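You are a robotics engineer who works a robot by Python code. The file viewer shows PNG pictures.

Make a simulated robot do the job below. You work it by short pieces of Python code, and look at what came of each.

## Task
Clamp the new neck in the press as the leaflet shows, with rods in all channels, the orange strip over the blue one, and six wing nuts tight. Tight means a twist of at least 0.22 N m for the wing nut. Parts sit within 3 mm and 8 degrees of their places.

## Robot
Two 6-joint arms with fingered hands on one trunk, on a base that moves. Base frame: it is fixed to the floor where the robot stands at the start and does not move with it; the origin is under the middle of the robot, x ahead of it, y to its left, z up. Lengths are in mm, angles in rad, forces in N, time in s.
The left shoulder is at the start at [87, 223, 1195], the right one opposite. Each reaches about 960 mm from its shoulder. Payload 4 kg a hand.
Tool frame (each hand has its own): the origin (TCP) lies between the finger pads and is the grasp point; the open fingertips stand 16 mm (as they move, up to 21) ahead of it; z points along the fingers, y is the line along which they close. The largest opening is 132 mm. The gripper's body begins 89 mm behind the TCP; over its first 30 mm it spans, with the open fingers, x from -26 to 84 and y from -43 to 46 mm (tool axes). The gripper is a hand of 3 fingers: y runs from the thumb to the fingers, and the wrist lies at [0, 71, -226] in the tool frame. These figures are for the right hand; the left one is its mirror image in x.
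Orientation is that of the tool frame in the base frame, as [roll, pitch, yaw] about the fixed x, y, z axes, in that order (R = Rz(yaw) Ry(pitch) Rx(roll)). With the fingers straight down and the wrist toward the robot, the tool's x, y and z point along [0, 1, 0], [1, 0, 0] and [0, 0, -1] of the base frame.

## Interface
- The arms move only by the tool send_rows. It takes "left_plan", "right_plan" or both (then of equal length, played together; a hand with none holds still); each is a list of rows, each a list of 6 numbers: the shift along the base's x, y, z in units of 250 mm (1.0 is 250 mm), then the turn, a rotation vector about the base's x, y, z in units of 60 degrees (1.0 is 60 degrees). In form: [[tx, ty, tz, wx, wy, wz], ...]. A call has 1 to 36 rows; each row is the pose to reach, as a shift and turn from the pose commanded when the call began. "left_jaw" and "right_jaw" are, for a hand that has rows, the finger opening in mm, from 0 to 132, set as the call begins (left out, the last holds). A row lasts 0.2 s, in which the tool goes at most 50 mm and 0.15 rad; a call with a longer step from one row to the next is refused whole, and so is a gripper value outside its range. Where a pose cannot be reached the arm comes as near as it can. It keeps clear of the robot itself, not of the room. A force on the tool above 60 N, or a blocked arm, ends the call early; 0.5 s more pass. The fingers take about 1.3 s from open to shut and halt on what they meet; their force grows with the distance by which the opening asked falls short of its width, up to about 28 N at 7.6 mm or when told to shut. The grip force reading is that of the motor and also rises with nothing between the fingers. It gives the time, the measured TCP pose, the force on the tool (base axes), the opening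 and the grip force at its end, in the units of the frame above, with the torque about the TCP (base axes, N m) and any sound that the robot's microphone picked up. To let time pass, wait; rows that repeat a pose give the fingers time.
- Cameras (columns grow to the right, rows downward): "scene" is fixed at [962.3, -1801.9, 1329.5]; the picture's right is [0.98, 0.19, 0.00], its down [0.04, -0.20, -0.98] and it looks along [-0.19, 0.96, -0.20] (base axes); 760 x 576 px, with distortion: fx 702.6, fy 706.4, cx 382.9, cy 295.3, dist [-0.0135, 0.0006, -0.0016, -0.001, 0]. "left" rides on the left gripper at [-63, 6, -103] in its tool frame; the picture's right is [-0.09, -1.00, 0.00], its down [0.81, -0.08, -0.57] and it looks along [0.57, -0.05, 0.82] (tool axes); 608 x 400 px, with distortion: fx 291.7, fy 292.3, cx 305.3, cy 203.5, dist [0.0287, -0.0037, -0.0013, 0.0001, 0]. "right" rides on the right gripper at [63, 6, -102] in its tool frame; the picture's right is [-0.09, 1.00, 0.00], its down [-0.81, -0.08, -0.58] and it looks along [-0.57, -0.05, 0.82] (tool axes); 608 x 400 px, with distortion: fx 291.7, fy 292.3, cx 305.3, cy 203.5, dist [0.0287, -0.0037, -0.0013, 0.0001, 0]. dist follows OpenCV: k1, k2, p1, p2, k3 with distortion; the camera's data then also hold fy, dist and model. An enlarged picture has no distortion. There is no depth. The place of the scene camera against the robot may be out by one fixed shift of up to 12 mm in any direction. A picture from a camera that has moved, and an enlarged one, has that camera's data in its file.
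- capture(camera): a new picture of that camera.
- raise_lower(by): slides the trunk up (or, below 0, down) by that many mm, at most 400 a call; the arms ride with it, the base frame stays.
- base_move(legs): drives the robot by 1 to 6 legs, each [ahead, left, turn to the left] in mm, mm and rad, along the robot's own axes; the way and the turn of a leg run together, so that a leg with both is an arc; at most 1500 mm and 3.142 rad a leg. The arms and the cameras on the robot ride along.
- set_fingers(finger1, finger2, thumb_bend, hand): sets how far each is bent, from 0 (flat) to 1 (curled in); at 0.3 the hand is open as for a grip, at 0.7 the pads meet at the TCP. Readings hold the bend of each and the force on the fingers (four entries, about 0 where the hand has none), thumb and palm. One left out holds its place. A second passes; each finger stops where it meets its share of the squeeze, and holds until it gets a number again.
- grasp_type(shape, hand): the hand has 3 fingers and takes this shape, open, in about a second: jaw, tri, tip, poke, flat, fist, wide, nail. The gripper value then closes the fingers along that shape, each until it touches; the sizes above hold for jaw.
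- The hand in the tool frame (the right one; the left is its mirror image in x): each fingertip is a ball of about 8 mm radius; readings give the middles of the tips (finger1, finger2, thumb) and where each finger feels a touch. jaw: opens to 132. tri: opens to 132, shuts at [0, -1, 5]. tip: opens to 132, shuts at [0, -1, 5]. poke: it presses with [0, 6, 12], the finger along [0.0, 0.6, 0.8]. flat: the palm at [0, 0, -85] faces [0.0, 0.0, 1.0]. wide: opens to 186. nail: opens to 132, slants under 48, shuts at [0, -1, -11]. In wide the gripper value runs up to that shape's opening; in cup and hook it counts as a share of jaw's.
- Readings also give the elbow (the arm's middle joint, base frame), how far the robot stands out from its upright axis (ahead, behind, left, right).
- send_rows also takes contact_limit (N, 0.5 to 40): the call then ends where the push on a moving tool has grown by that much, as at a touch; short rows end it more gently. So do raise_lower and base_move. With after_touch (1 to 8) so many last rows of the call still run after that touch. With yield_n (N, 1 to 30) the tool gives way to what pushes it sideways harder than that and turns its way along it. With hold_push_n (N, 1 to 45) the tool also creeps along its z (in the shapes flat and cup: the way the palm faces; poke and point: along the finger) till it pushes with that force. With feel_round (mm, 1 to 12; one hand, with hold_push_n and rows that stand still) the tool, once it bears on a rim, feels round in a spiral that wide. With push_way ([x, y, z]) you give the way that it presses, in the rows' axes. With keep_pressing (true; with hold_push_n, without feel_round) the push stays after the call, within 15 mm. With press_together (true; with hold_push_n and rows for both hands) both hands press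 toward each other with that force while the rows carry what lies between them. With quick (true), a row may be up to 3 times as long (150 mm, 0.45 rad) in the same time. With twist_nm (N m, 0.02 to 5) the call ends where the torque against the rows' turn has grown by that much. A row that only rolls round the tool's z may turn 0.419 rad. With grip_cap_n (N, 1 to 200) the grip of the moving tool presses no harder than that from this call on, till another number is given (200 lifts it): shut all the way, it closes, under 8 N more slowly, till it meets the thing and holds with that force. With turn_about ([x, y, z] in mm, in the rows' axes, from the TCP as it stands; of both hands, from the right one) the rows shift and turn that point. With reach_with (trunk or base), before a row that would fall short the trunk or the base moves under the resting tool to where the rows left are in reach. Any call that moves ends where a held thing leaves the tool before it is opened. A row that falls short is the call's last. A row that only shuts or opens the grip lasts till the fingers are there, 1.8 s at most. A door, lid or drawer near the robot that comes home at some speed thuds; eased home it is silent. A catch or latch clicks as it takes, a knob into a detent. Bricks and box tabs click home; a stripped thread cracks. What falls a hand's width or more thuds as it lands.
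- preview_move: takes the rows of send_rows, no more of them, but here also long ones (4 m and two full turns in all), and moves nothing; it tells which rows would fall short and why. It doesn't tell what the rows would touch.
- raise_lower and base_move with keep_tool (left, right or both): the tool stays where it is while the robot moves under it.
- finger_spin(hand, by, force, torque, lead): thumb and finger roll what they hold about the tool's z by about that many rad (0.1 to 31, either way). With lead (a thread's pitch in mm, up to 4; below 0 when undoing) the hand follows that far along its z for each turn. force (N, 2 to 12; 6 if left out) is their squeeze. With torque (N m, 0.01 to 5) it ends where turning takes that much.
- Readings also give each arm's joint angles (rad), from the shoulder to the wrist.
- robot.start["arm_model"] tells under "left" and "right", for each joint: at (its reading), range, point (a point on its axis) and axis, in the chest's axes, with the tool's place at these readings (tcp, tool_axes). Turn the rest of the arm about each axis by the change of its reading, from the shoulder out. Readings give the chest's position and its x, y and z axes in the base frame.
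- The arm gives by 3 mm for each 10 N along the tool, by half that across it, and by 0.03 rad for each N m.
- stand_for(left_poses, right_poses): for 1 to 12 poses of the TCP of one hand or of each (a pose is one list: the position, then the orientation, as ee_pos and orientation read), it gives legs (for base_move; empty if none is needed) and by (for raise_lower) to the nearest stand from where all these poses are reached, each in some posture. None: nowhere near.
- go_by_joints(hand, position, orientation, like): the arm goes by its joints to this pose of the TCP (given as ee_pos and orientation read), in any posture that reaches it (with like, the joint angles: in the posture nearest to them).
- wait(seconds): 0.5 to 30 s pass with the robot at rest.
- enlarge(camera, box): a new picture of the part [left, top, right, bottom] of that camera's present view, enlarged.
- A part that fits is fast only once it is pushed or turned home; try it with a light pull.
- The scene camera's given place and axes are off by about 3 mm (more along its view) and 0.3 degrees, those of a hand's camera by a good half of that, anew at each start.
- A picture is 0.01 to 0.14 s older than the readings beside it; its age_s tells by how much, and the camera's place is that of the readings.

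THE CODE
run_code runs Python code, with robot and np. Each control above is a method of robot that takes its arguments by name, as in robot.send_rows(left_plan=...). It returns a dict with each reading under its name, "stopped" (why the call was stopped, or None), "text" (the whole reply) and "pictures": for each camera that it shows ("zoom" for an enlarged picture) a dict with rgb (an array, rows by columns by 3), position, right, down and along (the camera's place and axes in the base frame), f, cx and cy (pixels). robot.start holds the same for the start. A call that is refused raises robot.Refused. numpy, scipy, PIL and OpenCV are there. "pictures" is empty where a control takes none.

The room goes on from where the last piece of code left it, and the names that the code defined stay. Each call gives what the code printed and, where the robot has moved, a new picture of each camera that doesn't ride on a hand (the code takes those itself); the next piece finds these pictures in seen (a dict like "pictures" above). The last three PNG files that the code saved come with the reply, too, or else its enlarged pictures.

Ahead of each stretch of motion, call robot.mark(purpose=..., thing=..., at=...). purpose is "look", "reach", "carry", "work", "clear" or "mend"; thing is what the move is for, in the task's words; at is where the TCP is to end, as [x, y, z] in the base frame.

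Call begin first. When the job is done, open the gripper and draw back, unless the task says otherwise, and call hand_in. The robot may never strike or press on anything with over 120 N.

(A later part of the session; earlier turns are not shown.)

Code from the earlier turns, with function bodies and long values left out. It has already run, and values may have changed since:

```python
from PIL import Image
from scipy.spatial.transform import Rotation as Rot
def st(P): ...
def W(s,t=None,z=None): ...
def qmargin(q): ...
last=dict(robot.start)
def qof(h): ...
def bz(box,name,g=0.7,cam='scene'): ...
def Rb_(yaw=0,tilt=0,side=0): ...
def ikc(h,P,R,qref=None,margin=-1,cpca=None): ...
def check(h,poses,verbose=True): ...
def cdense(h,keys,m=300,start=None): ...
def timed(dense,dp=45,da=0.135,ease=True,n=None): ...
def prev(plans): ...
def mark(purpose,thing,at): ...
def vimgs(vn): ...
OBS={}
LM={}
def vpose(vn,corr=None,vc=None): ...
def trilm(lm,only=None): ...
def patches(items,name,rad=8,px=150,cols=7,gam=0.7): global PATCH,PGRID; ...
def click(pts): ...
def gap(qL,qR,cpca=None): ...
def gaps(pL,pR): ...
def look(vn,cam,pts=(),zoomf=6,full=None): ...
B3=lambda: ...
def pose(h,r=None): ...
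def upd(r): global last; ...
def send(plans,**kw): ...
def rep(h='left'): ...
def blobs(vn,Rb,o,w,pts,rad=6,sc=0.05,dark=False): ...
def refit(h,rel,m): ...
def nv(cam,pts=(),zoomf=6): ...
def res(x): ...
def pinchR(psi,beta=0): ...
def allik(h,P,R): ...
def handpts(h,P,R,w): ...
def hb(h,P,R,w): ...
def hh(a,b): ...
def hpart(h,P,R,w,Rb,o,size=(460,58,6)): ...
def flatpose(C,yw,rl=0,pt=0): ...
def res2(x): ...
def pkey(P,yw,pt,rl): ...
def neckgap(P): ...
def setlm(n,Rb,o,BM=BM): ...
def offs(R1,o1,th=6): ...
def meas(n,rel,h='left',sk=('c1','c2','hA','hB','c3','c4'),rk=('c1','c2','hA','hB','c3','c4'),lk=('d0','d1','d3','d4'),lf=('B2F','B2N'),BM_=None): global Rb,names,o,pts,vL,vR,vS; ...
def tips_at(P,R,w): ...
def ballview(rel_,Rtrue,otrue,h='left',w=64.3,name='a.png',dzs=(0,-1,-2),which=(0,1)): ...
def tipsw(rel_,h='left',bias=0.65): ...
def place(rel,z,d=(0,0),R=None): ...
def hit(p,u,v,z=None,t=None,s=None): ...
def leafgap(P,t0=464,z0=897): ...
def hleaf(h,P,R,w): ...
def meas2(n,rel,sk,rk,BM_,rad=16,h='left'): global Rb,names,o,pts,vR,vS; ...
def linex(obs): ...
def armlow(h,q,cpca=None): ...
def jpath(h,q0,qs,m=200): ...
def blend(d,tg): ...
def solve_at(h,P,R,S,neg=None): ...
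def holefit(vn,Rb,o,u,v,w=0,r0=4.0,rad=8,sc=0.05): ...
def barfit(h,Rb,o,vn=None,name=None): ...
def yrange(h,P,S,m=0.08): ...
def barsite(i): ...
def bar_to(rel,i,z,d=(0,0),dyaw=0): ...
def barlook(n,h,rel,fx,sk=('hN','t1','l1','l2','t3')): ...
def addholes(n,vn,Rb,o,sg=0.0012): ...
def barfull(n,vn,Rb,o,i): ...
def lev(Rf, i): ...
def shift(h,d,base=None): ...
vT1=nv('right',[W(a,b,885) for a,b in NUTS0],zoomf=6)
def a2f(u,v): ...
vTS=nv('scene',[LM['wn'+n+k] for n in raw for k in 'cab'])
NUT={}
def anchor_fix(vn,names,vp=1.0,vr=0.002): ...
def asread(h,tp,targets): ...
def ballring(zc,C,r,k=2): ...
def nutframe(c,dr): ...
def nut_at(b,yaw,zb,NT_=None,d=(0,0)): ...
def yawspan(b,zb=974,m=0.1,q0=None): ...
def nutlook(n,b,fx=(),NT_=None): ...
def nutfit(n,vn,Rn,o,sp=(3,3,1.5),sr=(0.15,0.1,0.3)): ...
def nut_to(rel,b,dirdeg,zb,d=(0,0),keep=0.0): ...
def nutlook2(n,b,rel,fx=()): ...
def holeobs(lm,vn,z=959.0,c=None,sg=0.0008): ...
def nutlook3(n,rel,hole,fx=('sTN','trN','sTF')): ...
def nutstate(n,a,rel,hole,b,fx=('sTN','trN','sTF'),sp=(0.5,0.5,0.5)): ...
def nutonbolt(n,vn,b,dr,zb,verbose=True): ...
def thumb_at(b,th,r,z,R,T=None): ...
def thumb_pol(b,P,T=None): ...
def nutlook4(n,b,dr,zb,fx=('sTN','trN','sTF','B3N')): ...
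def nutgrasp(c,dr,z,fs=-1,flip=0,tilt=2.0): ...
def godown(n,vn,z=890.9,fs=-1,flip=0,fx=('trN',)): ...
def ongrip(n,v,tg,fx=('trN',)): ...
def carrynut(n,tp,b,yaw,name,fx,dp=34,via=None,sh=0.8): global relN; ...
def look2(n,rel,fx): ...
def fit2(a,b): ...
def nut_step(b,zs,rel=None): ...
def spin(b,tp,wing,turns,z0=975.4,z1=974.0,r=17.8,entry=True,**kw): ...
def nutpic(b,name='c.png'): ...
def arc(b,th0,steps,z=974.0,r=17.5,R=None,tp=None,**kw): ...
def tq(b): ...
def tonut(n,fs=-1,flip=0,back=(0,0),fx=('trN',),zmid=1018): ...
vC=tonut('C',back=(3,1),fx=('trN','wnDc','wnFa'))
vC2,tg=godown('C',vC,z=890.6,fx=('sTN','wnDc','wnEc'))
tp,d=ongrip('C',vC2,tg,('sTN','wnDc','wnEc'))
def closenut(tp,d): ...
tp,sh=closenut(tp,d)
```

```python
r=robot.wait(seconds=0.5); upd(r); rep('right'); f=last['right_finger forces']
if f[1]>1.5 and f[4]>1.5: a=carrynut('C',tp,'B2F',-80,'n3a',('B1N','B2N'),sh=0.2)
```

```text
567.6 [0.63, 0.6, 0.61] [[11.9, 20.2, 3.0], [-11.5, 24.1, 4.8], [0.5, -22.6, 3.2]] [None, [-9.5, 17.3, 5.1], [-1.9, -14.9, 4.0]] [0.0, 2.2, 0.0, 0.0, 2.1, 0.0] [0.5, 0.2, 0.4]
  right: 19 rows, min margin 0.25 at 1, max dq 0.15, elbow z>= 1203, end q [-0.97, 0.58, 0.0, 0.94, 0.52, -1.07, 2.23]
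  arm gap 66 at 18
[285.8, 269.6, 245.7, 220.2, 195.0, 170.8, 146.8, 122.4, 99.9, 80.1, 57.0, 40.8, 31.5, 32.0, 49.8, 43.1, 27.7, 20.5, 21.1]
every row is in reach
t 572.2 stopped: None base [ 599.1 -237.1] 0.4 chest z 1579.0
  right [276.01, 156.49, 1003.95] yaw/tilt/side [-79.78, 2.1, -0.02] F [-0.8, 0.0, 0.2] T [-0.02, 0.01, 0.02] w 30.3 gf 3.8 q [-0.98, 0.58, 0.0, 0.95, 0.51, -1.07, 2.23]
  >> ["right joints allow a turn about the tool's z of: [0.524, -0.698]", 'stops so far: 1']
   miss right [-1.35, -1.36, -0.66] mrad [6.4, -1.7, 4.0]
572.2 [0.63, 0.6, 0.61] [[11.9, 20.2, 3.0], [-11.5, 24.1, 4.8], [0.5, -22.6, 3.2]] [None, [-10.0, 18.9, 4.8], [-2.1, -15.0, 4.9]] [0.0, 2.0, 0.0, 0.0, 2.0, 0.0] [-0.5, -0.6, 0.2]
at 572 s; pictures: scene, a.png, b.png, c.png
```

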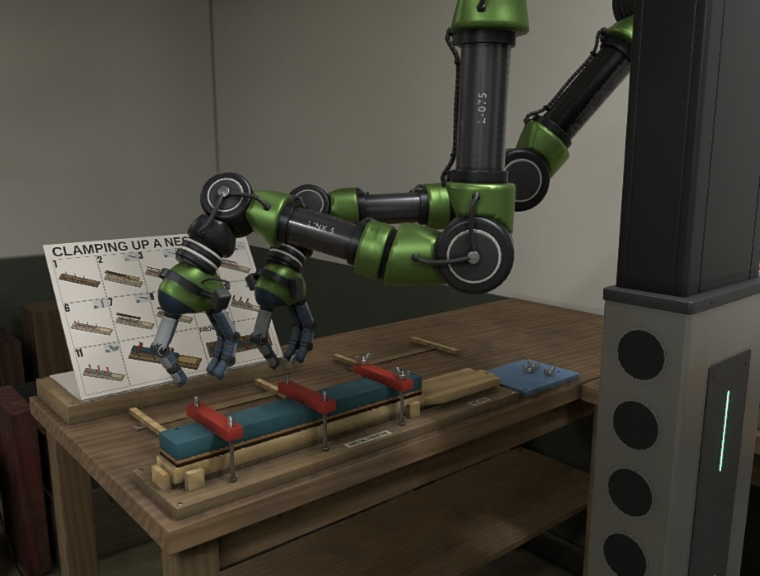

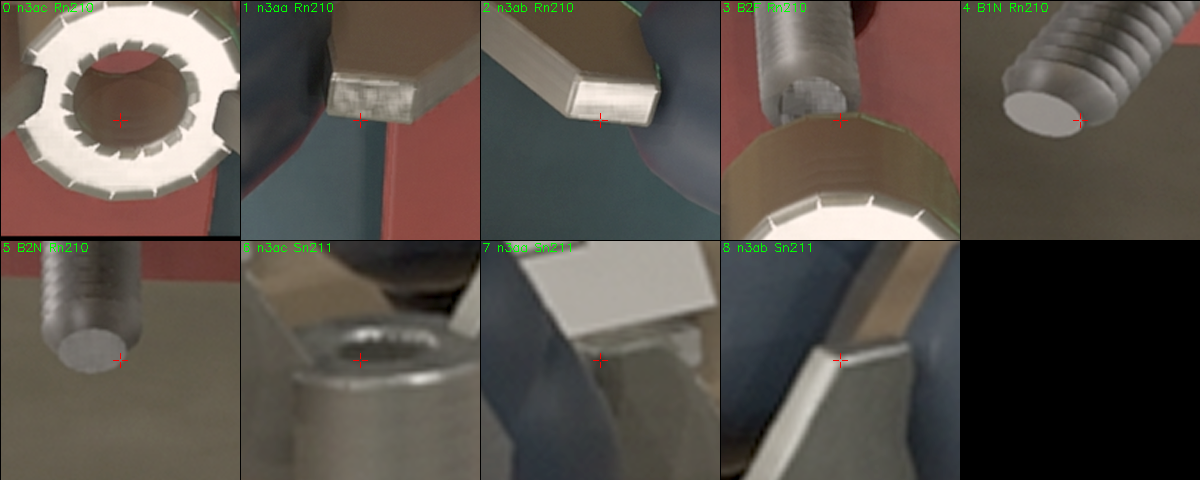

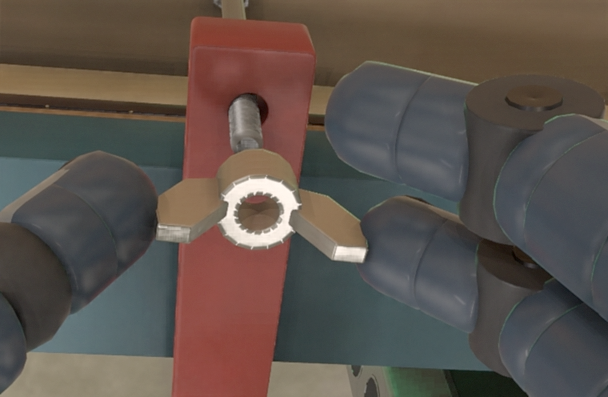

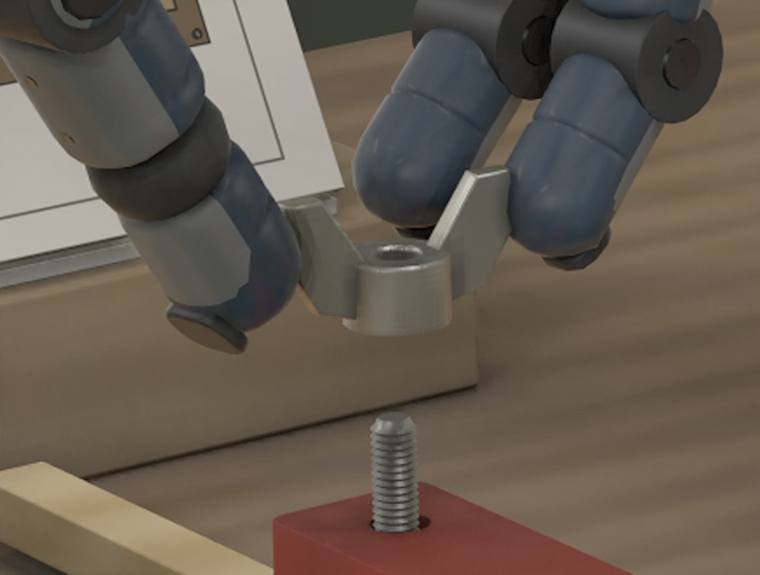

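```python
click([(130,99),(372,98),(613,101),(813,107),(1042,114),(92,351),(390,350),(861,350)]); relN=fit2(a,'B2F')
holeX,ha=holeobs('h2F',a[1],z=959.3,c=st(LM['B2F'])); LM['h2F']=holeX; print(st(holeX).round(2),ha)
off_=relN[2]-st(LM['B2F'])
if np.hypot(*off_[:2])<4 and 8<off_[2]<18:
    send({'right':nut_step('B2F',(980.5,975.6))}); rep('right'); a=look2('n3b',relN,('h2F','B2N','B1N'))
```

```text
res [0.7, 0.4, -1.0, 0.2, -0.5, -0.1, 0.0, -0.2, 0.7, 0.0, -0.0, 0.1, 0.1, -0.2, 0.0, 0.0] {'Rn210': [1.39, 0.65, 0.48]}
off bolt [0.92, -0.68, 12.56] axis [-0.005, 0.005, 1.0] dir -4.0 in tool [-4.88, 1.0, 17.56]
[280.  152.4 959.3] [0.8 0.4 4. ]
t 573.0 stopped: None base [ 599.1 -237.1] 0.4 chest z 1579.0
  right [274.64, 158.16, 994.31] yaw/tilt/side [-79.77, 2.04, 0.03] F [-0.4, 0.3, -0.5] T [-0.01, -0.01, 0.0] w 30.3 gf 3.9 q [-0.97, 0.6, 0.0, 0.89, 0.52, -1.04, 2.21]
  >> ["right joints allow a turn about the tool's z of: [0.524, -0.698]", 'stops so far: 1']
   miss right [-0.45, 0.99, 1.24] mrad [-1.0, 0.9, 0.1]
573.0 [0.63, 0.6, 0.61] [[11.9, 20.2, 3.0], [-11.5, 24.1, 4.8], [0.5, -22.6, 3.2]] [None, [-10.2, 17.4, 5.1], [-1.6, -14.5, 5.1]] [0.1, 2.1, 0.0, 0.1, 2.1, 0.0] [-0.5, -0.1, -0.5]
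at 573 s; pictures: scene, a.png, b.png, c.png
```

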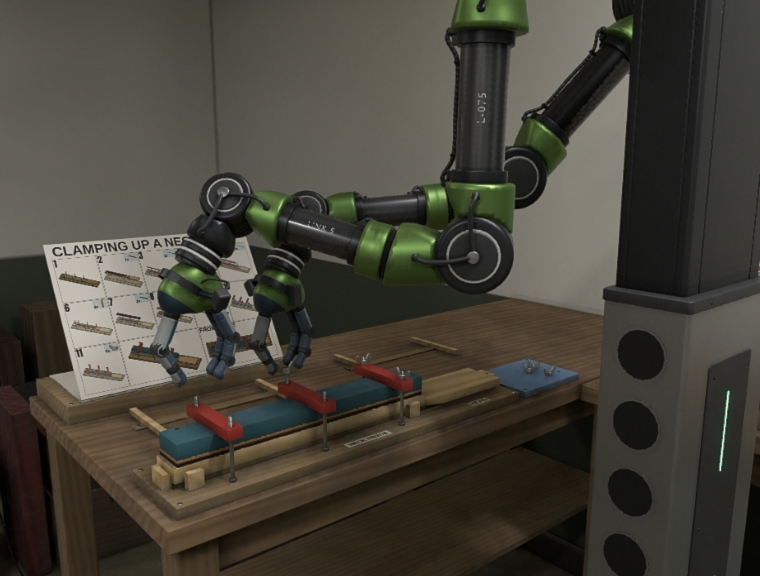

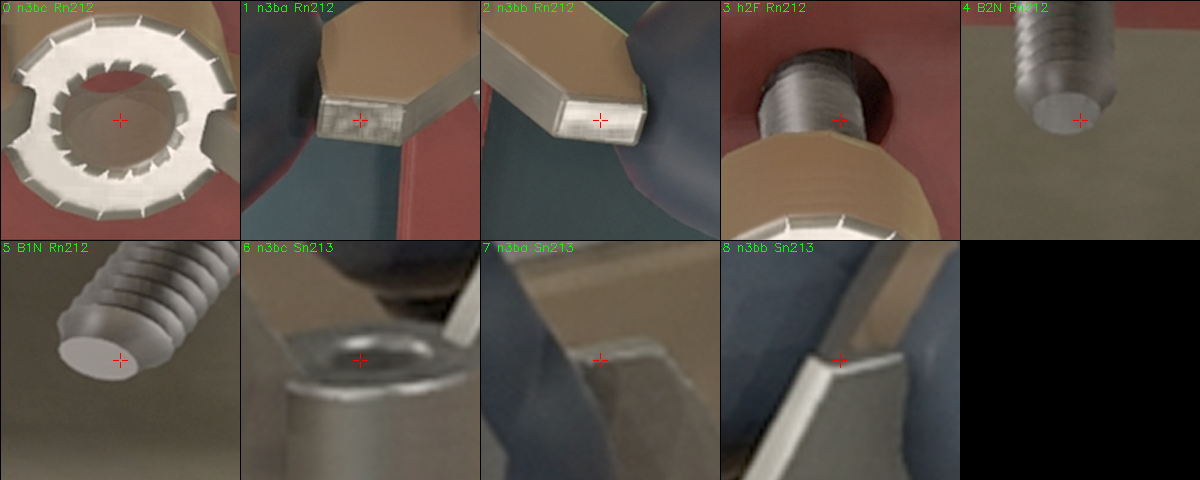

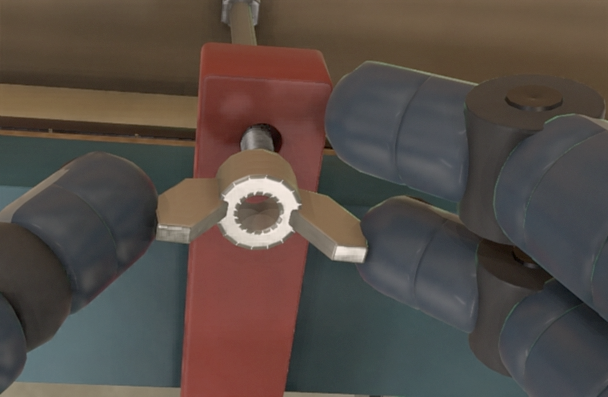

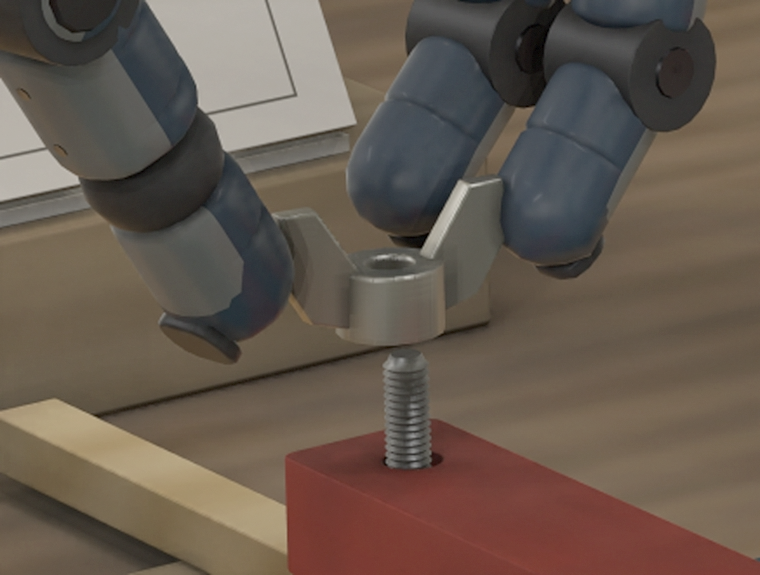

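```python
click([(117,119),(361,120),(599,121),(1066,113),(98,359),(381,358),(855,362)]); print(holeobs('h2F',a[1],z=959.3)[1]); relN=fit2(a,'B2F')
```

```text
[-0.8  0.6  3.9]
res [0.5, 0.4, -1.0, 0.3, -0.4, -0.1, 0.0, -0.2, 0.7, -0.1, 0.2, 0.2, -0.0, -0.4, -0.2, 0.2] {'Rn212': [0.65, 0.51, 0.42]}
off bolt [-1.42, 1.08, 2.89] axis [0.004, 0.006, 1.0] dir -4.4 in tool [-4.84, 0.83, 17.52]
at 573 s; pictures: none, as the robot has not moved
```

```python
send({'right':nut_step('B2F',(975.8,974.9))}); rep('right'); a=look2('n3c',relN,('h2F','B2N','B1N'))
```

```text
t 573.7 stopped: None base [ 599.1 -237.1] 0.4 chest z 1579.0
  right [277.05, 158.08, 991.49] yaw/tilt/side [-79.75, 2.11, 0.02] F [-0.1, -0.6, 0.2] T [-0.0, -0.04, -0.04] w 30.3 gf 3.3 q [-0.98, 0.59, 0.0, 0.89, 0.52, -1.03, 2.2]
  >> ["right joints allow a turn about the tool's z of: [0.524, -0.698]", 'stops so far: 1']
   miss right [0.99, 0.99, -0.9] mrad [0.4, -1.2, 0.4]
573.7 [0.63, 0.6, 0.61] [[11.9, 20.2, 3.0], [-11.5, 24.1, 4.8], [0.5, -22.6, 3.2]] [None, [-10.0, 18.5, 5.0], [-2.2, -14.7, 5.1]] [0.0, 2.0, 0.0, 0.0, 2.0, 0.0] [0.4, -0.4, 0.2]
at 574 s; pictures: scene, a.png, b.png, c.png
```

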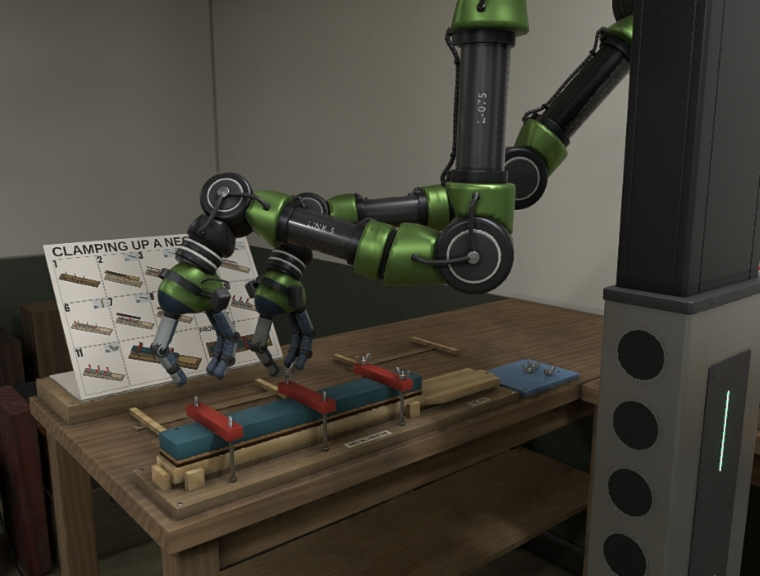

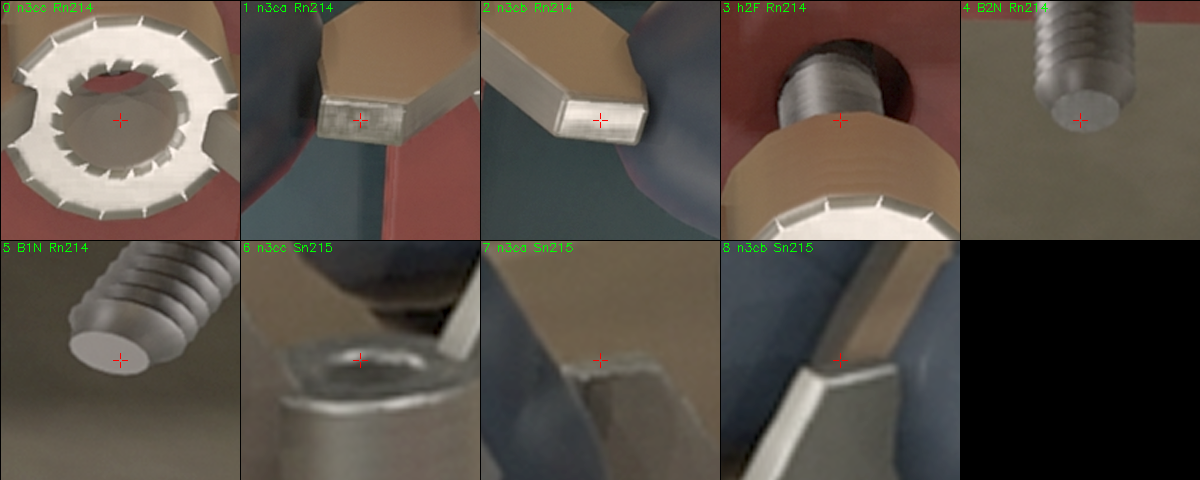

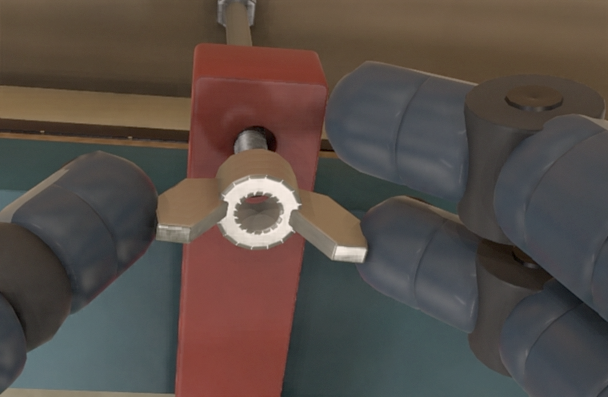

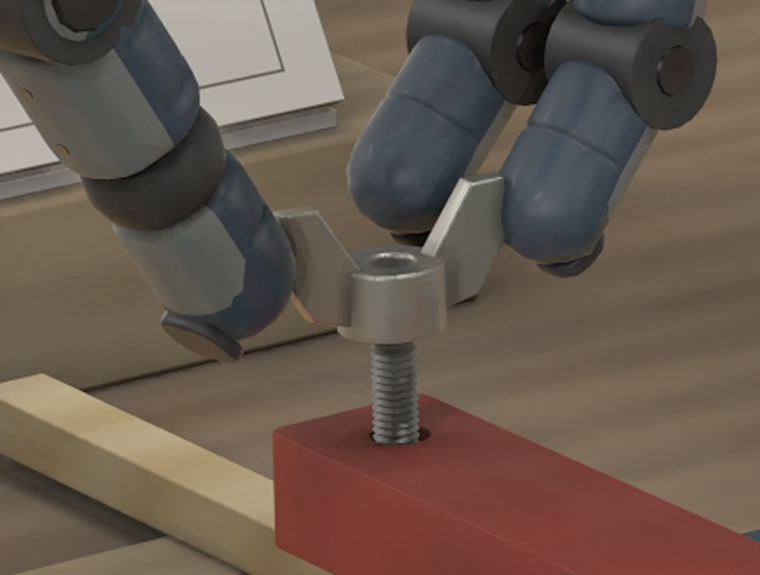

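```python
click([(118,119),(361,120),(599,121),(1085,111),(110,353),(374,371),(848,373)]); print(holeobs('h2F',a[1],z=959.3)[1]); relN=fit2(a,'B2F')
def slide(b):
    off_=relN[2]-st(LM[b]); assert np.hypot(*off_[:2])<1.1
    zs=[z for z in (relN[2][2]-0.8,973,970.5,968) if z<relN[2][2]-0.5]
    send({'right':nut_step(b,zs)},contact_limit=1.5); rep('right'); bz([220,110,440,255],'b.png',cam='right'); nutpic(b,'c.png')
    return (relN[0][0]+B3()@(np.r_[st(LM[b])[:2],968.2]-relN[2]),relN[0][1])
tp=slide('B2F')
```

```text
[ 0.2 -2.   4. ]
res [0.7, 0.4, -1.2, 0.4, 0.1, 0.0, -0.3, -0.1, 0.1, -0.1, -2.3, 1.3, 1.0, 0.5, 0.0, -10.9] {'Rn214': [-0.17, 0.11, 0.19]}
off bolt [0.26, 0.92, -0.54] axis [0.003, 0.002, 1.0] dir -4.4 in tool [-5.19, 0.83, 18.13]
t 574.9 stopped: None base [ 599.1 -237.1] 0.4 chest z 1579.0
  right [277.79, 156.97, 986.28] yaw/tilt/side [-79.82, 2.09, 0.01] F [0.8, 0.5, -0.3] T [-0.02, -0.0, 0.02] w 30.3 gf 4.1 q [-0.97, 0.6, 0.0, 0.87, 0.53, -1.02, 2.19]
  >> ["right joints allow a turn about the tool's z of: [0.524, -0.698]", 'stops so far: 1']
   miss right [1.0, -0.18, 0.17] mrad [0.0, 0.4, -1.3]
574.9 [0.63, 0.6, 0.61] [[11.9, 20.2, 3.0], [-11.5, 24.1, 4.8], [0.5, -22.6, 3.2]] [None, [-10.2, 18.5, 4.9], [-1.4, -15.3, 5.6]] [0.0, 2.0, 0.0, 0.1, 2.0, 0.0] [0.1, 0.9, -0.3]
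at 575 s; pictures: scene, b.png, c.png
```

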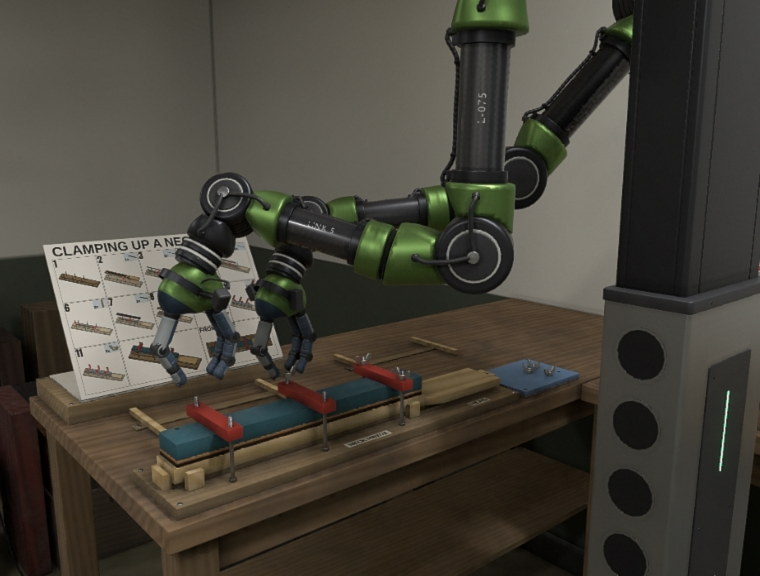

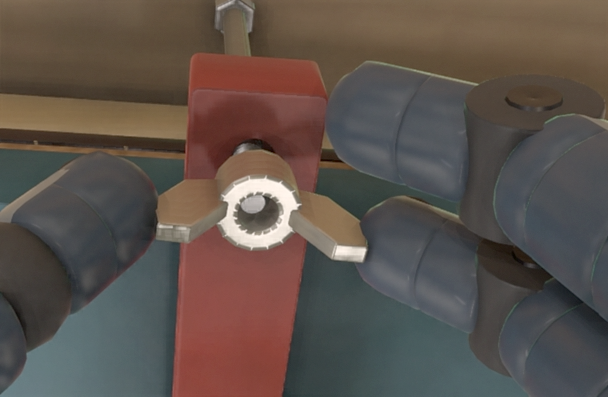

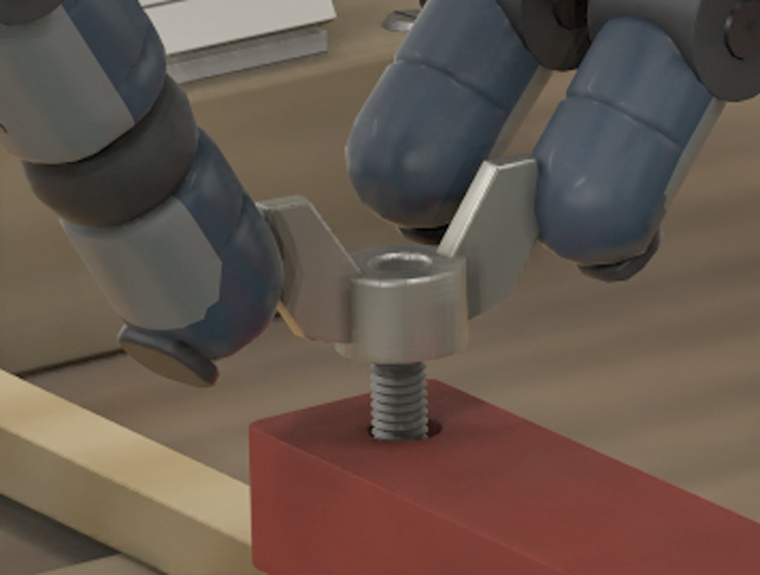

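```python
def rundown(b,tp,wing,turns=3.67,z0=975.6,z1=974.3,r=17.6):
    mark('work','wing nuts',tp[0]); send({'right':[pose('right')]},right_jaw=50,grip_cap_n=12); nutpic(b,'b.png')
    R=tp[1]; th0=wing+37; n=int(round(turns*12))
    path=[thumb_at(b,wing+30,28,z0+3,R),thumb_at(b,wing+52,21,z0+0.5,R)]+[thumb_at(b,th0-30*i,r,z0+(z1-z0)*i/n,R) for i in range(n+1)]
    pr=asread('right',tp,path); m,_=check('right',pr); assert m>0.03 and gaps([],pr[:16])>12
    k=33; mark('work','wing nuts',pr[-1][0]); send({'right':pr[:k]}); rep('right')
    if last['stopped'] is None and np.linalg.norm(last['right_force'])<6:
        send({'right':asread('right',path[k-1],path[k:])}); rep('right'); tq(b)
    nutpic(b,'a.png'); return th0-30*n
thE=rundown('B2F',tp,175.6); print(thE,thE%360)
```

```text
t 576.3 stopped: None base [ 599.1 -237.1] 0.4 chest z 1579.0
  right [277.55, 156.91, 986.08] yaw/tilt/side [-79.83, 2.08, 0.02] F [0.8, 1.2, -0.3] T [-0.03, -0.02, 0.0] w 50.2 gf 0.0 q [-0.97, 0.6, 0.0, 0.87, 0.53, -1.02, 2.19]
  >> ["right joints allow a turn about the tool's z of: [0.524, -0.698]", 'stops so far: 1']
   miss right [-0.24, -0.06, -0.2] mrad [-0.1, 0.1, -0.1]
  right: 47 rows, min margin 0.78 at 12, max dq 0.10, elbow z>= 1253, end q [-0.93, 0.42, 0.0, 1.13, 0.52, -1.12, 2.2]
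  arm gap 75 at 0
t 583.5 stopped: None base [ 599.1 -237.1] 0.4 chest z 1579.0
  right [327.08, 168.65, 979.97] yaw/tilt/side [-79.98, 1.97, 0.0] F [-1.1, 1.8, 0.4] T [-0.01, 0.0, -0.06] w 48.5 gf 0.1 q [-0.91, 0.46, 0.0, 1.06, 0.53, -1.11, 2.17]
  >> ["right joints allow a turn about the tool's z of: [0.524, -1.047]", 'stops so far: 1']
   miss right [-1.45, 0.97, -0.62] mrad [-0.1, 1.9, -2.7]
583.5 [0.55, 0.55, 0.55] [[12.1, 32.9, 5.3], [-11.7, 32.8, 4.4], [-0.2, -32.6, 3.6]] [None, None, [-7.8, -34.1, 0.2]] [0.1, 0.1, 0.0, 0.1, 2.1, 0.0] [-2.1, 0.3, 0.4]
t 587.1 stopped: None base [ 599.1 -237.2] 0.4 chest z 1579.0
  right [328.36, 148.26, 980.16] yaw/tilt/side [-79.86, 2.15, 0.09] F [2.2, -0.8, 0.8] T [-0.01, 0.01, 0.06] w 47.3 gf 0.1 q [-0.93, 0.42, 0.0, 1.13, 0.52, -1.12, 2.2]
  >> ["right joints allow a turn about the tool's z of: [0.524, -1.222]", 'stops so far: 1']
   miss right [0.47, -2.81, 0.61] mrad [-0.9, -3.3, 2.1]
587.1 [0.55, 0.55, 0.56] [[12.1, 32.9, 5.3], [-11.7, 32.8, 4.4], [-0.7, -30.7, 4.4]] [None, None, [-1.6, -41.4, 0.6]] [0.0, 0.0, 0.0, 0.0, 1.5, 0.0] [2.0, 1.2, 0.8]
   torque about bolt from wrist sensor 0.028 from touch point 0.020 touch r 15.3 z 978.0
-1107.4 332.5999999999999
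at 587 s; pictures: scene, b.png, a.png
```

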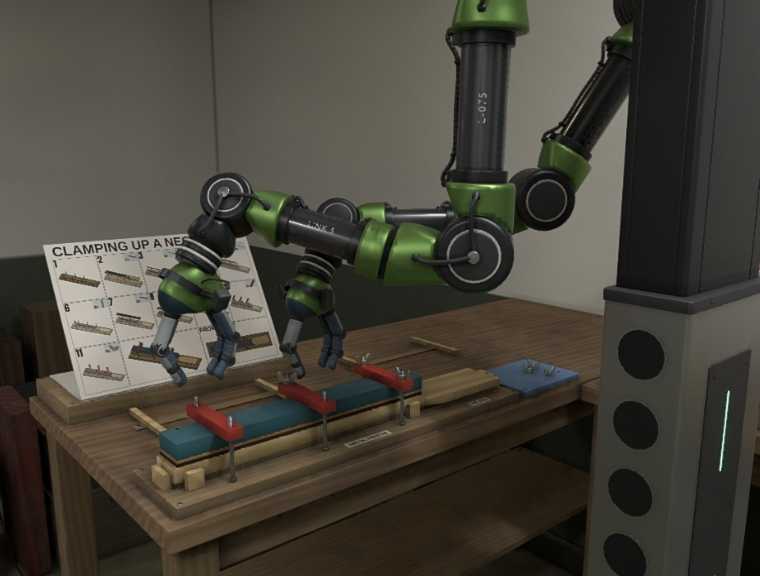

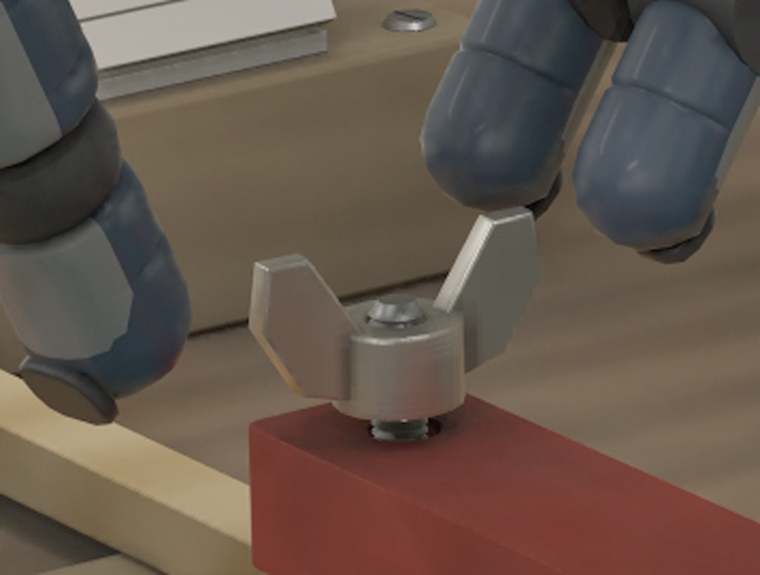

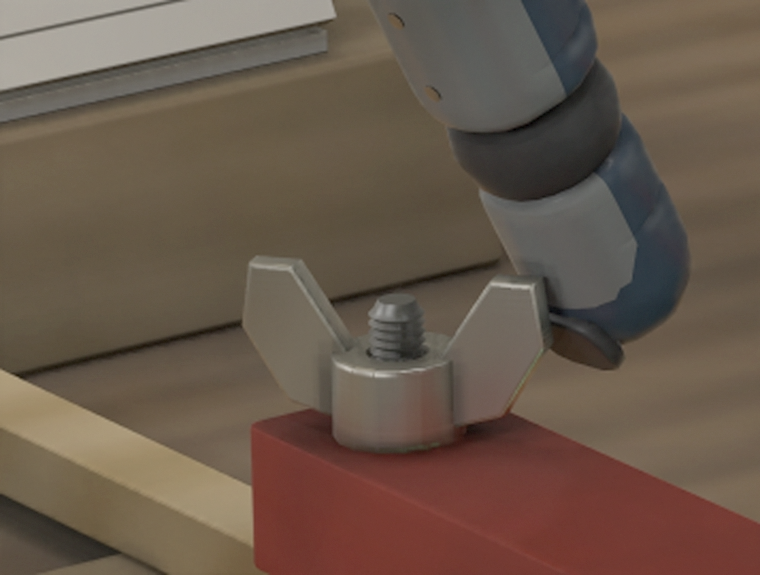

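```python
vF=tonut('F',back=(2,2),fx=('trN','wnDc','wnEc'))
```

```text
right: 15 rows, min margin 0.13 at 12, max dq 0.20, elbow z>= 1203, end q [0.44, -0.31, 0.0, 1.77, 0.54, -1.85, 0.98]
  arm gap 97 at 0
[[330.0, 150.0, 1006.0], [370.0, 142.0, 1018.0], [414.0, 134.0, 1018.0], [458.0, 128.0, 1018.0], [501.0, 121.0, 1018.0], [545.0, 114.0, 1017.0], [589.0, 107.0, 1014.0], [632.0, 100.0, 1009.0], [675.0, 94.0, 1002.0], [718.0, 87.0, 993.0], [760.0, 80.0, 982.0], [802.0, 74.0, 969.0], [837.0, 68.0, 943.0], [855.0, 65.0, 919.0], [863.0, 64.0, 908.0]]
every row is in reach
t 590.7 stopped: None base [ 599.1 -237.1] 0.4 chest z 1579.0
  right [862.19, 65.5, 907.35] yaw/tilt/side [-78.41, 1.52, -0.04] F [-1.1, -0.5, -0.2] T [0.01, 0.03, -0.03] w 44.3 gf 0.1 q [0.43, -0.31, 0.0, 1.77, 0.55, -1.85, 0.99]
  >> ["right joints allow a turn about the tool's z of: [0.698, -0.349]", 'stops so far: 1']
   miss right [-0.87, 1.41, -0.65] mrad [-1.0, 8.3, -0.8]
at 591 s; pictures: scene, a.png, b.png
```

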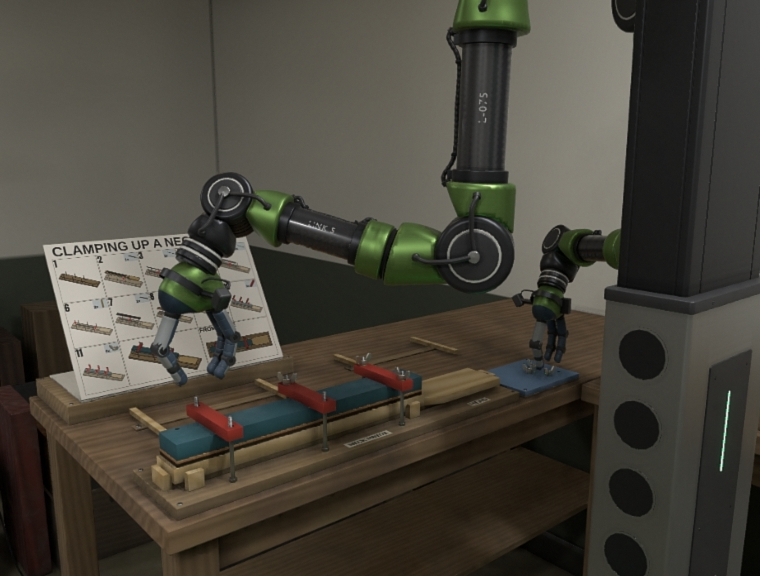

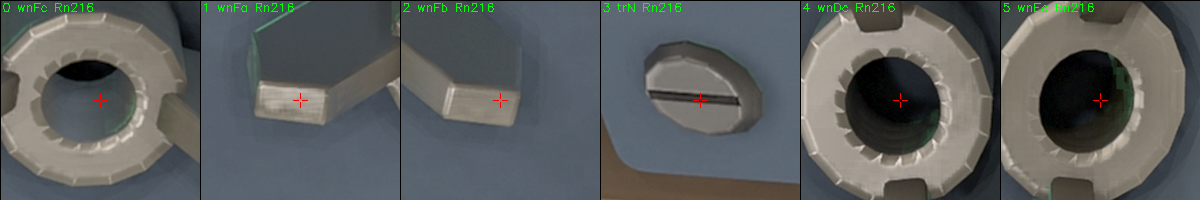

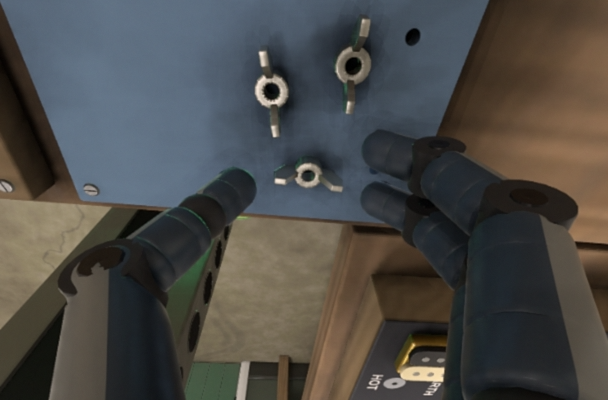

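```python
click([(89,101),(292,103),(481,104),(694,97),(892,105),(1085,101)])
look(vF,'right',[LM['wn'+n+k] for n in 'DE' for k in 'ab']+[LM['sTN']],5)
patches([('wn'+n+k,vF) for n in 'DE' for k in 'ab']+[('sTN',vF)],'a.png',rad=7,px=200,cols=6)
```

```text
at 591 s; pictures: a.png
```

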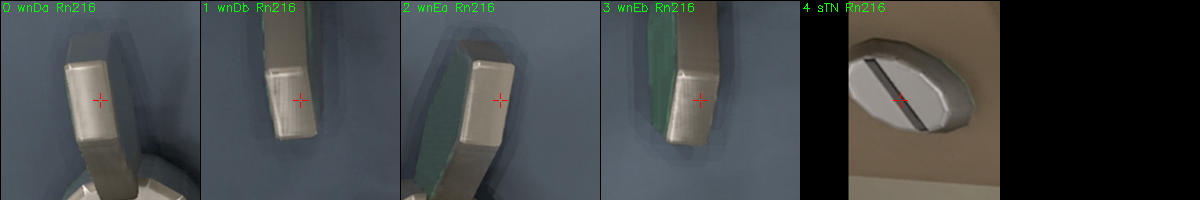

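```python
click([(91,102),(290,103),(487,104),(692,109),(896,95)])
anchor_fix(vF,['wn'+n+k for n in 'DEF' for k in 'cab']+['trN','sTN'])
for n in 'DEF':
    for k,z in zip('cab',(882.25,891.0,891.0)):
        xy,sg=OBS[('wn'+n+k,vF)]; c,Rc=vpose(vF); d=Rc@np.r_[xy,1]; LM['wn'+n+k]=c+d*(z-c[2])/d[2]
    P=[st(LM['wn'+n+k]) for k in 'cab']; d=P[2]-P[1]; NUT[n]=((P[0]+(P[1]+P[2])/2)/2,np.rad2deg(np.arctan2(d[1],d[0]))); print(n,NUT[n],np.linalg.norm(d).round(1),(P[0]-(P[1]+P[2])/2).round(2))
vF2,tg=godown('F',vF,z=890.6,fx=('trN','wnDc','wnEc'))
```

```text
Rn216 11 pts [0.47, -0.76, -0.47] [-0.2, -0.4, -2.4] res [-0.8, -0.9, -0.2, 1.0, -0.2, -0.3, 1.9, 2.0, 0.9, 0.9, -1.9, -2.6, -0.2, 0.4, -1.5, -0.9, 3.2, -1.0, -0.2, 0.2, -0.0, 0.6]
D (array([844.3,  95.8, 886.6]), np.float64(-78.4780278942119)) 26.9 [-0.   0.1 -8.8]
E (array([875.9, 108.7, 886.6]), np.float64(-89.01251660885015)) 27.0 [-0.1  0.1 -8.8]
F (array([864.2,  58. , 886.6]), np.float64(-2.554276263258298)) 27.0 [ 0.   0.1 -8.8]
t 592.7 stopped: None base [ 599.1 -237.1] 0.4 chest z 1579.0
  right [864.37, 62.64, 891.2] yaw/tilt/side [-78.25, 2.4, 0.22] F [0.2, 0.4, -0.5] T [0.0, 0.0, -0.01] w 44.3 gf 0.1 q [0.43, -0.31, 0.0, 1.72, 0.53, -1.8, 0.96]
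  >> ["right joints allow a turn about the tool's z of: [0.698, -0.524]", 'stops so far: 1']
   miss right [2.1, -0.95, 0.96] mrad [-2.7, -5.9, 7.0]
592.7 [0.57, 0.57, 0.56] [[11.9, 30.0, 5.1], [-12.2, 30.0, 4.9], [-0.7, -30.7, 4.4]] None [0.1, 0.0, 0.1, 0.0, 0.0, 0.1] [-0.2, 0.4, -0.5]
at 593 s; pictures: scene, a.png, b.png
```

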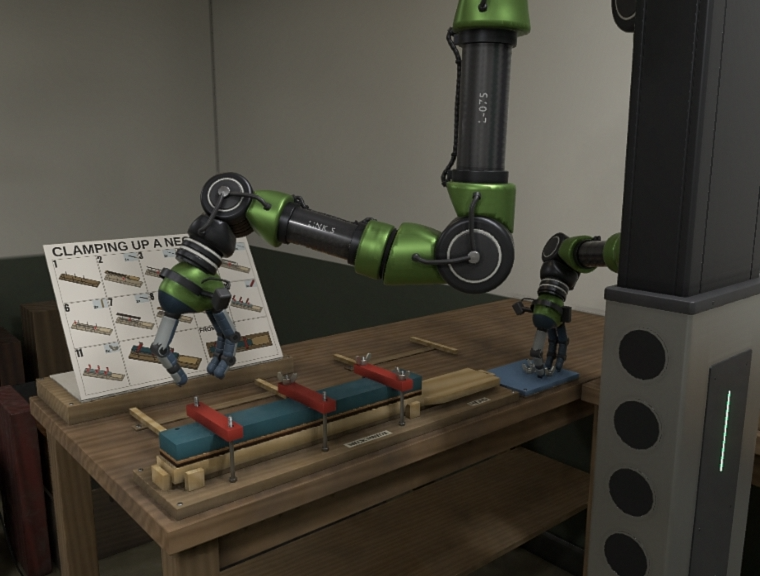

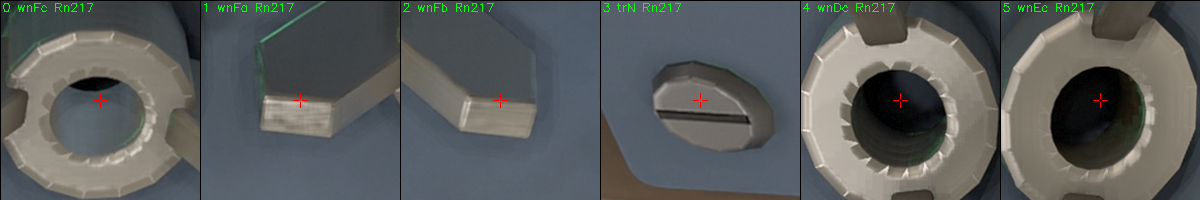

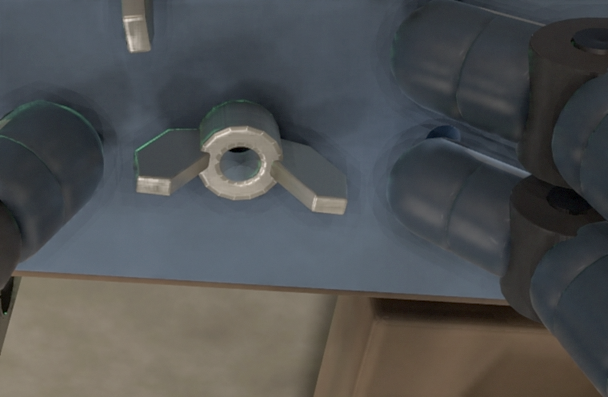

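```python
click([(97,116),(297,117),(497,117),(703,118),(898,118),(1097,118)]); tp,d=ongrip('F',vF2,tg,('trN','wnDc','wnEc'))
def closenut(tp,d):
    y=(B3().T@tp[1])[:,1]; dd=d-0.7*y*[1,1,0]
    if np.linalg.norm(dd)<0.8: dd=dd*0
    send({'right':[shift('right',dd)]*5},right_jaw=28,grip_cap_n=4); rep('right'); bz([220,130,440,275],'b.png',cam='right')
    return (tp[0]+B3()@dd,tp[1]),(0.0 if dd.any() else 0.7)
tp,sh=closenut(tp,d)
```

```text
Rn217 6 pts [-0.7, -0.88, -0.31] [0.5, -0.7, 0.5] res [0.3, 0.4, 0.5, -0.2, 0.1, -0.3, -0.4, -0.3, -0.1, 0.1, -0.4, 0.2]
to go [-1.4  0.2 -0.2] rot [ 0.1  0.4 -0.2]
t 593.9 stopped: None base [ 599.1 -237.1] 0.4 chest z 1579.0
  right [860.66, 63.17, 890.09] yaw/tilt/side [-78.33, 2.33, 0.2] F [-0.4, 0.5, 0.9] T [-0.02, 0.03, 0.06] w 30.6 gf 4.1 q [0.42, -0.31, 0.0, 1.72, 0.53, -1.8, 0.97]
  >> ["right joints allow a turn about the tool's z of: [0.698, -0.524]", 'stops so far: 1']
   miss right [-1.63, 0.44, -0.92] mrad [0.0, 1.2, -1.3]
593.9 [0.62, 0.61, 0.61] [[12.2, 20.9, 4.8], [-12.3, 24.2, 5.0], [-0.1, -22.6, 4.1]] [None, [-10.3, 16.7, 6.2], [-2.5, -16.1, 5.4]] [0.0, 1.9, 0.1, 0.0, 2.0, 0.1] [-0.6, 0.0, 0.9]
at 594 s; pictures: scene, b.png
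```

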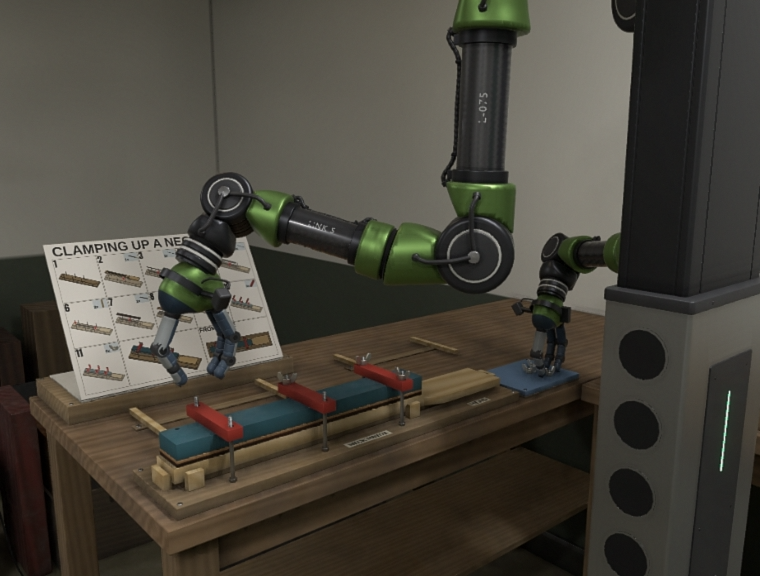

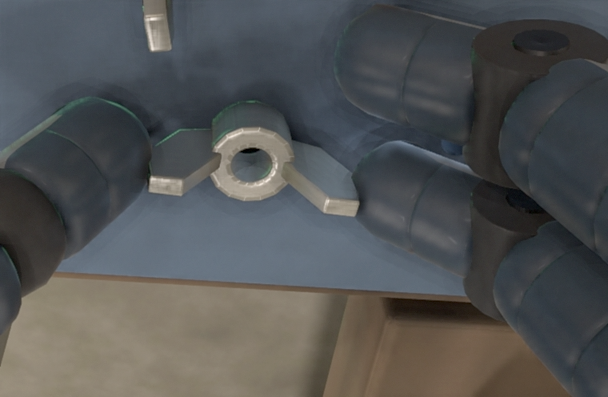

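```python
a=carrynut('F',tp,'B2N',-80,'n4a',('B1N','B3N'),sh=0.0)
```

```text
right: 21 rows, min margin 0.13 at 1, max dq 0.13, elbow z>= 1203, end q [-1.14, 0.41, 0.0, 1.22, 0.4, -1.1, 2.45]
  arm gap 0 at 20
[355.4, 339.0, 314.4, 287.8, 260.8, 233.7, 206.8, 179.6, 150.8, 120.8, 92.3, 67.1, 45.9, 29.5, 31.6, 30.5, 45.9, 42.8, 27.7, 20.3, 20.8]
at 594 s; pictures: none, as the robot has not moved
```

```python
qR=ikc('right',W(277,54,985),Rb_(-80,2),np.array([-1.14,0.41,0,1.22,0.4,-1.1,2.45])); print(qof('left'),gap(qof('left'),qR))
for P,y in (([40,60,1040],-90),([0,40,1040],-85),([-20,0,1040],-80),([0,-40,1040],-75),([40,0,1040],-80)):
    q=ikc('left',W(*P),Rb_(y,1.5),qof('left')); print(P,None if q is None else (q.round(2).tolist(),round(qmargin(q),2),round(gap(q,qR))))
```

```text
[ 0.7 -0.1  0.   2.  -0.5 -1.4 -2.3] 8.592706652907594
[40, 60, 1040] ([0.89, -0.07, 0.0, 1.95, -0.41, -1.33, -2.48], np.float64(0.52), 47)
[0, 40, 1040] ([0.99, -0.01, 0.0, 1.88, -0.4, -1.33, -2.49], np.float64(0.51), 53)
[-20, 0, 1040] ([1.1, -0.01, 0.0, 1.88, -0.39, -1.32, -2.51], np.float64(0.49), 57)
[0, -40, 1040] ([1.17, -0.09, 0.0, 1.96, -0.41, -1.33, -2.49], np.float64(0.51), 58)
[40, 0, 1040] ([1.02, -0.15, 0.0, 2.02, -0.44, -1.35, -2.43], np.float64(0.55), 59)
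at 594 s; pictures: none, as the robot has not moved
```

```python
def carrynut(n,tp,b,yaw,name,fx,dp=34,left=None,sh=0.8):
    global relN
    Rn,on=nutframe(*NUT[n]); on=on+sh*(B3().T@tp[1])[:,1]*[1,1,0]; relN=(tp,Rn,on)
    y0=np.rad2deg(np.arctan2(*(B3().T@tp[1])[[1,0],1]))-90
    dy=(yaw-y0+180)%360-180
    hv=nut_to(relN,b,NUT[n][1]+dy,987.2); p0=st(pose('right')[0]); R0=pose('right')[1]; e=st(hv[0])
    Rm=lambda f: Rot.from_rotvec(f*Rot.from_matrix(hv[1]@R0.T).as_rotvec()).as_matrix()@R0
    u=(p0-e)*[1,1,0]; L=np.linalg.norm(u); u/=L
    kR=[(W(p0+[0,0,16]),R0),(W(p0-u*55+[0,0,75]),Rm(55/L)),(W(*(p0-u*min(240,L*0.65))[:2],1020),Rm(min(0.7,240/L))),(W(e+u*40+[0,0,15]),Rm(0.97)),hv]
    pr=timed(cdense('right',kR),dp=dp); m,_=check('right',pr); pl=[]
    if left: pl=timed(cdense('left',[left]),n=10); pl+=[pl[-1]]*(len(pr)-len(pl)); check('left',pl)
    g=gaps(pl,pr); print([float(hb('right',*x,29)) for x in pr]); plans={'right':pr,**({'left':pl} if pl else {})}
    if g>12 and m>0.03 and prev(plans):
        mark('carry','wing nuts',hv[0]); send(plans); rep('right'); return look2(name,relN,(b,)+tuple(fx))
a=carrynut('F',tp,'B2N',-80,'n4a',('B1N','B3N'),sh=0.0,left=(W(35,15,1040),Rb_(-82,1.5)))
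```

```text
right: 21 rows, min margin 0.13 at 1, max dq 0.13, elbow z>= 1203, end q [-1.14, 0.41, 0.0, 1.22, 0.4, -1.1, 2.45]
  left: 21 rows, min margin 0.56 at 9, max dq 0.04, elbow z>= 1203, end q [0.99, -0.12, 0.0, 1.99, -0.43, -1.35, -2.44]
  arm gap 56 at 20
[355.4, 338.9, 314.2, 287.7, 260.9, 234.1, 207.5, 180.4, 151.6, 121.8, 93.5, 68.6, 47.3, 31.6, 33.7, 32.8, 47.9, 44.6, 29.1, 20.1, 20.8]
every row is in reach
t 598.6 stopped: None base [ 599.1 -237.1] 0.4 chest z 1581.0
  right [276.41, 52.76, 1005.84] yaw/tilt/side [-80.42, 2.72, -0.1] F [-0.4, -0.3, -0.1] T [0.0, 0.01, -0.04] w 29.7 gf 4.0 q [-1.14, 0.41, 0.0, 1.23, 0.39, -1.1, 2.46]
  left [32.33, 15.32, 1038.84] yaw/tilt/side [-82.01, 1.62, 0.13] F [-0.6, 0.6, 0.2] T [-0.0, -0.01, -0.01] w 36.3 gf 0.2 q [0.99, -0.12, 0.0, 1.98, -0.43, -1.35, -2.44]
  >> ["left joints allow a turn about the tool's z of: [0.349, -1.047]", "right joints allow a turn about the tool's z of: [0.349, -1.571]", 'stops so far: 1']
   miss right [-1.2, -1.16, 1.23] mrad [5.9, -4.9, -7.0]
   miss left [-2.67, 0.32, -1.16] mrad [-1.9, -2.3, -0.2]
598.6 [0.63, 0.61, 0.61] [[12.4, 20.2, 4.1], [-12.3, 24.2, 5.0], [-0.1, -21.7, 2.5]] [None, [-9.7, 17.9, 5.7], [-1.1, -14.8, 5.0]] [0.0, 2.2, 0.0, 0.1, 2.1, 0.0] [0.0, -0.5, -0.1]
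at 599 s; pictures: scene, a.png, b.png, c.png
```

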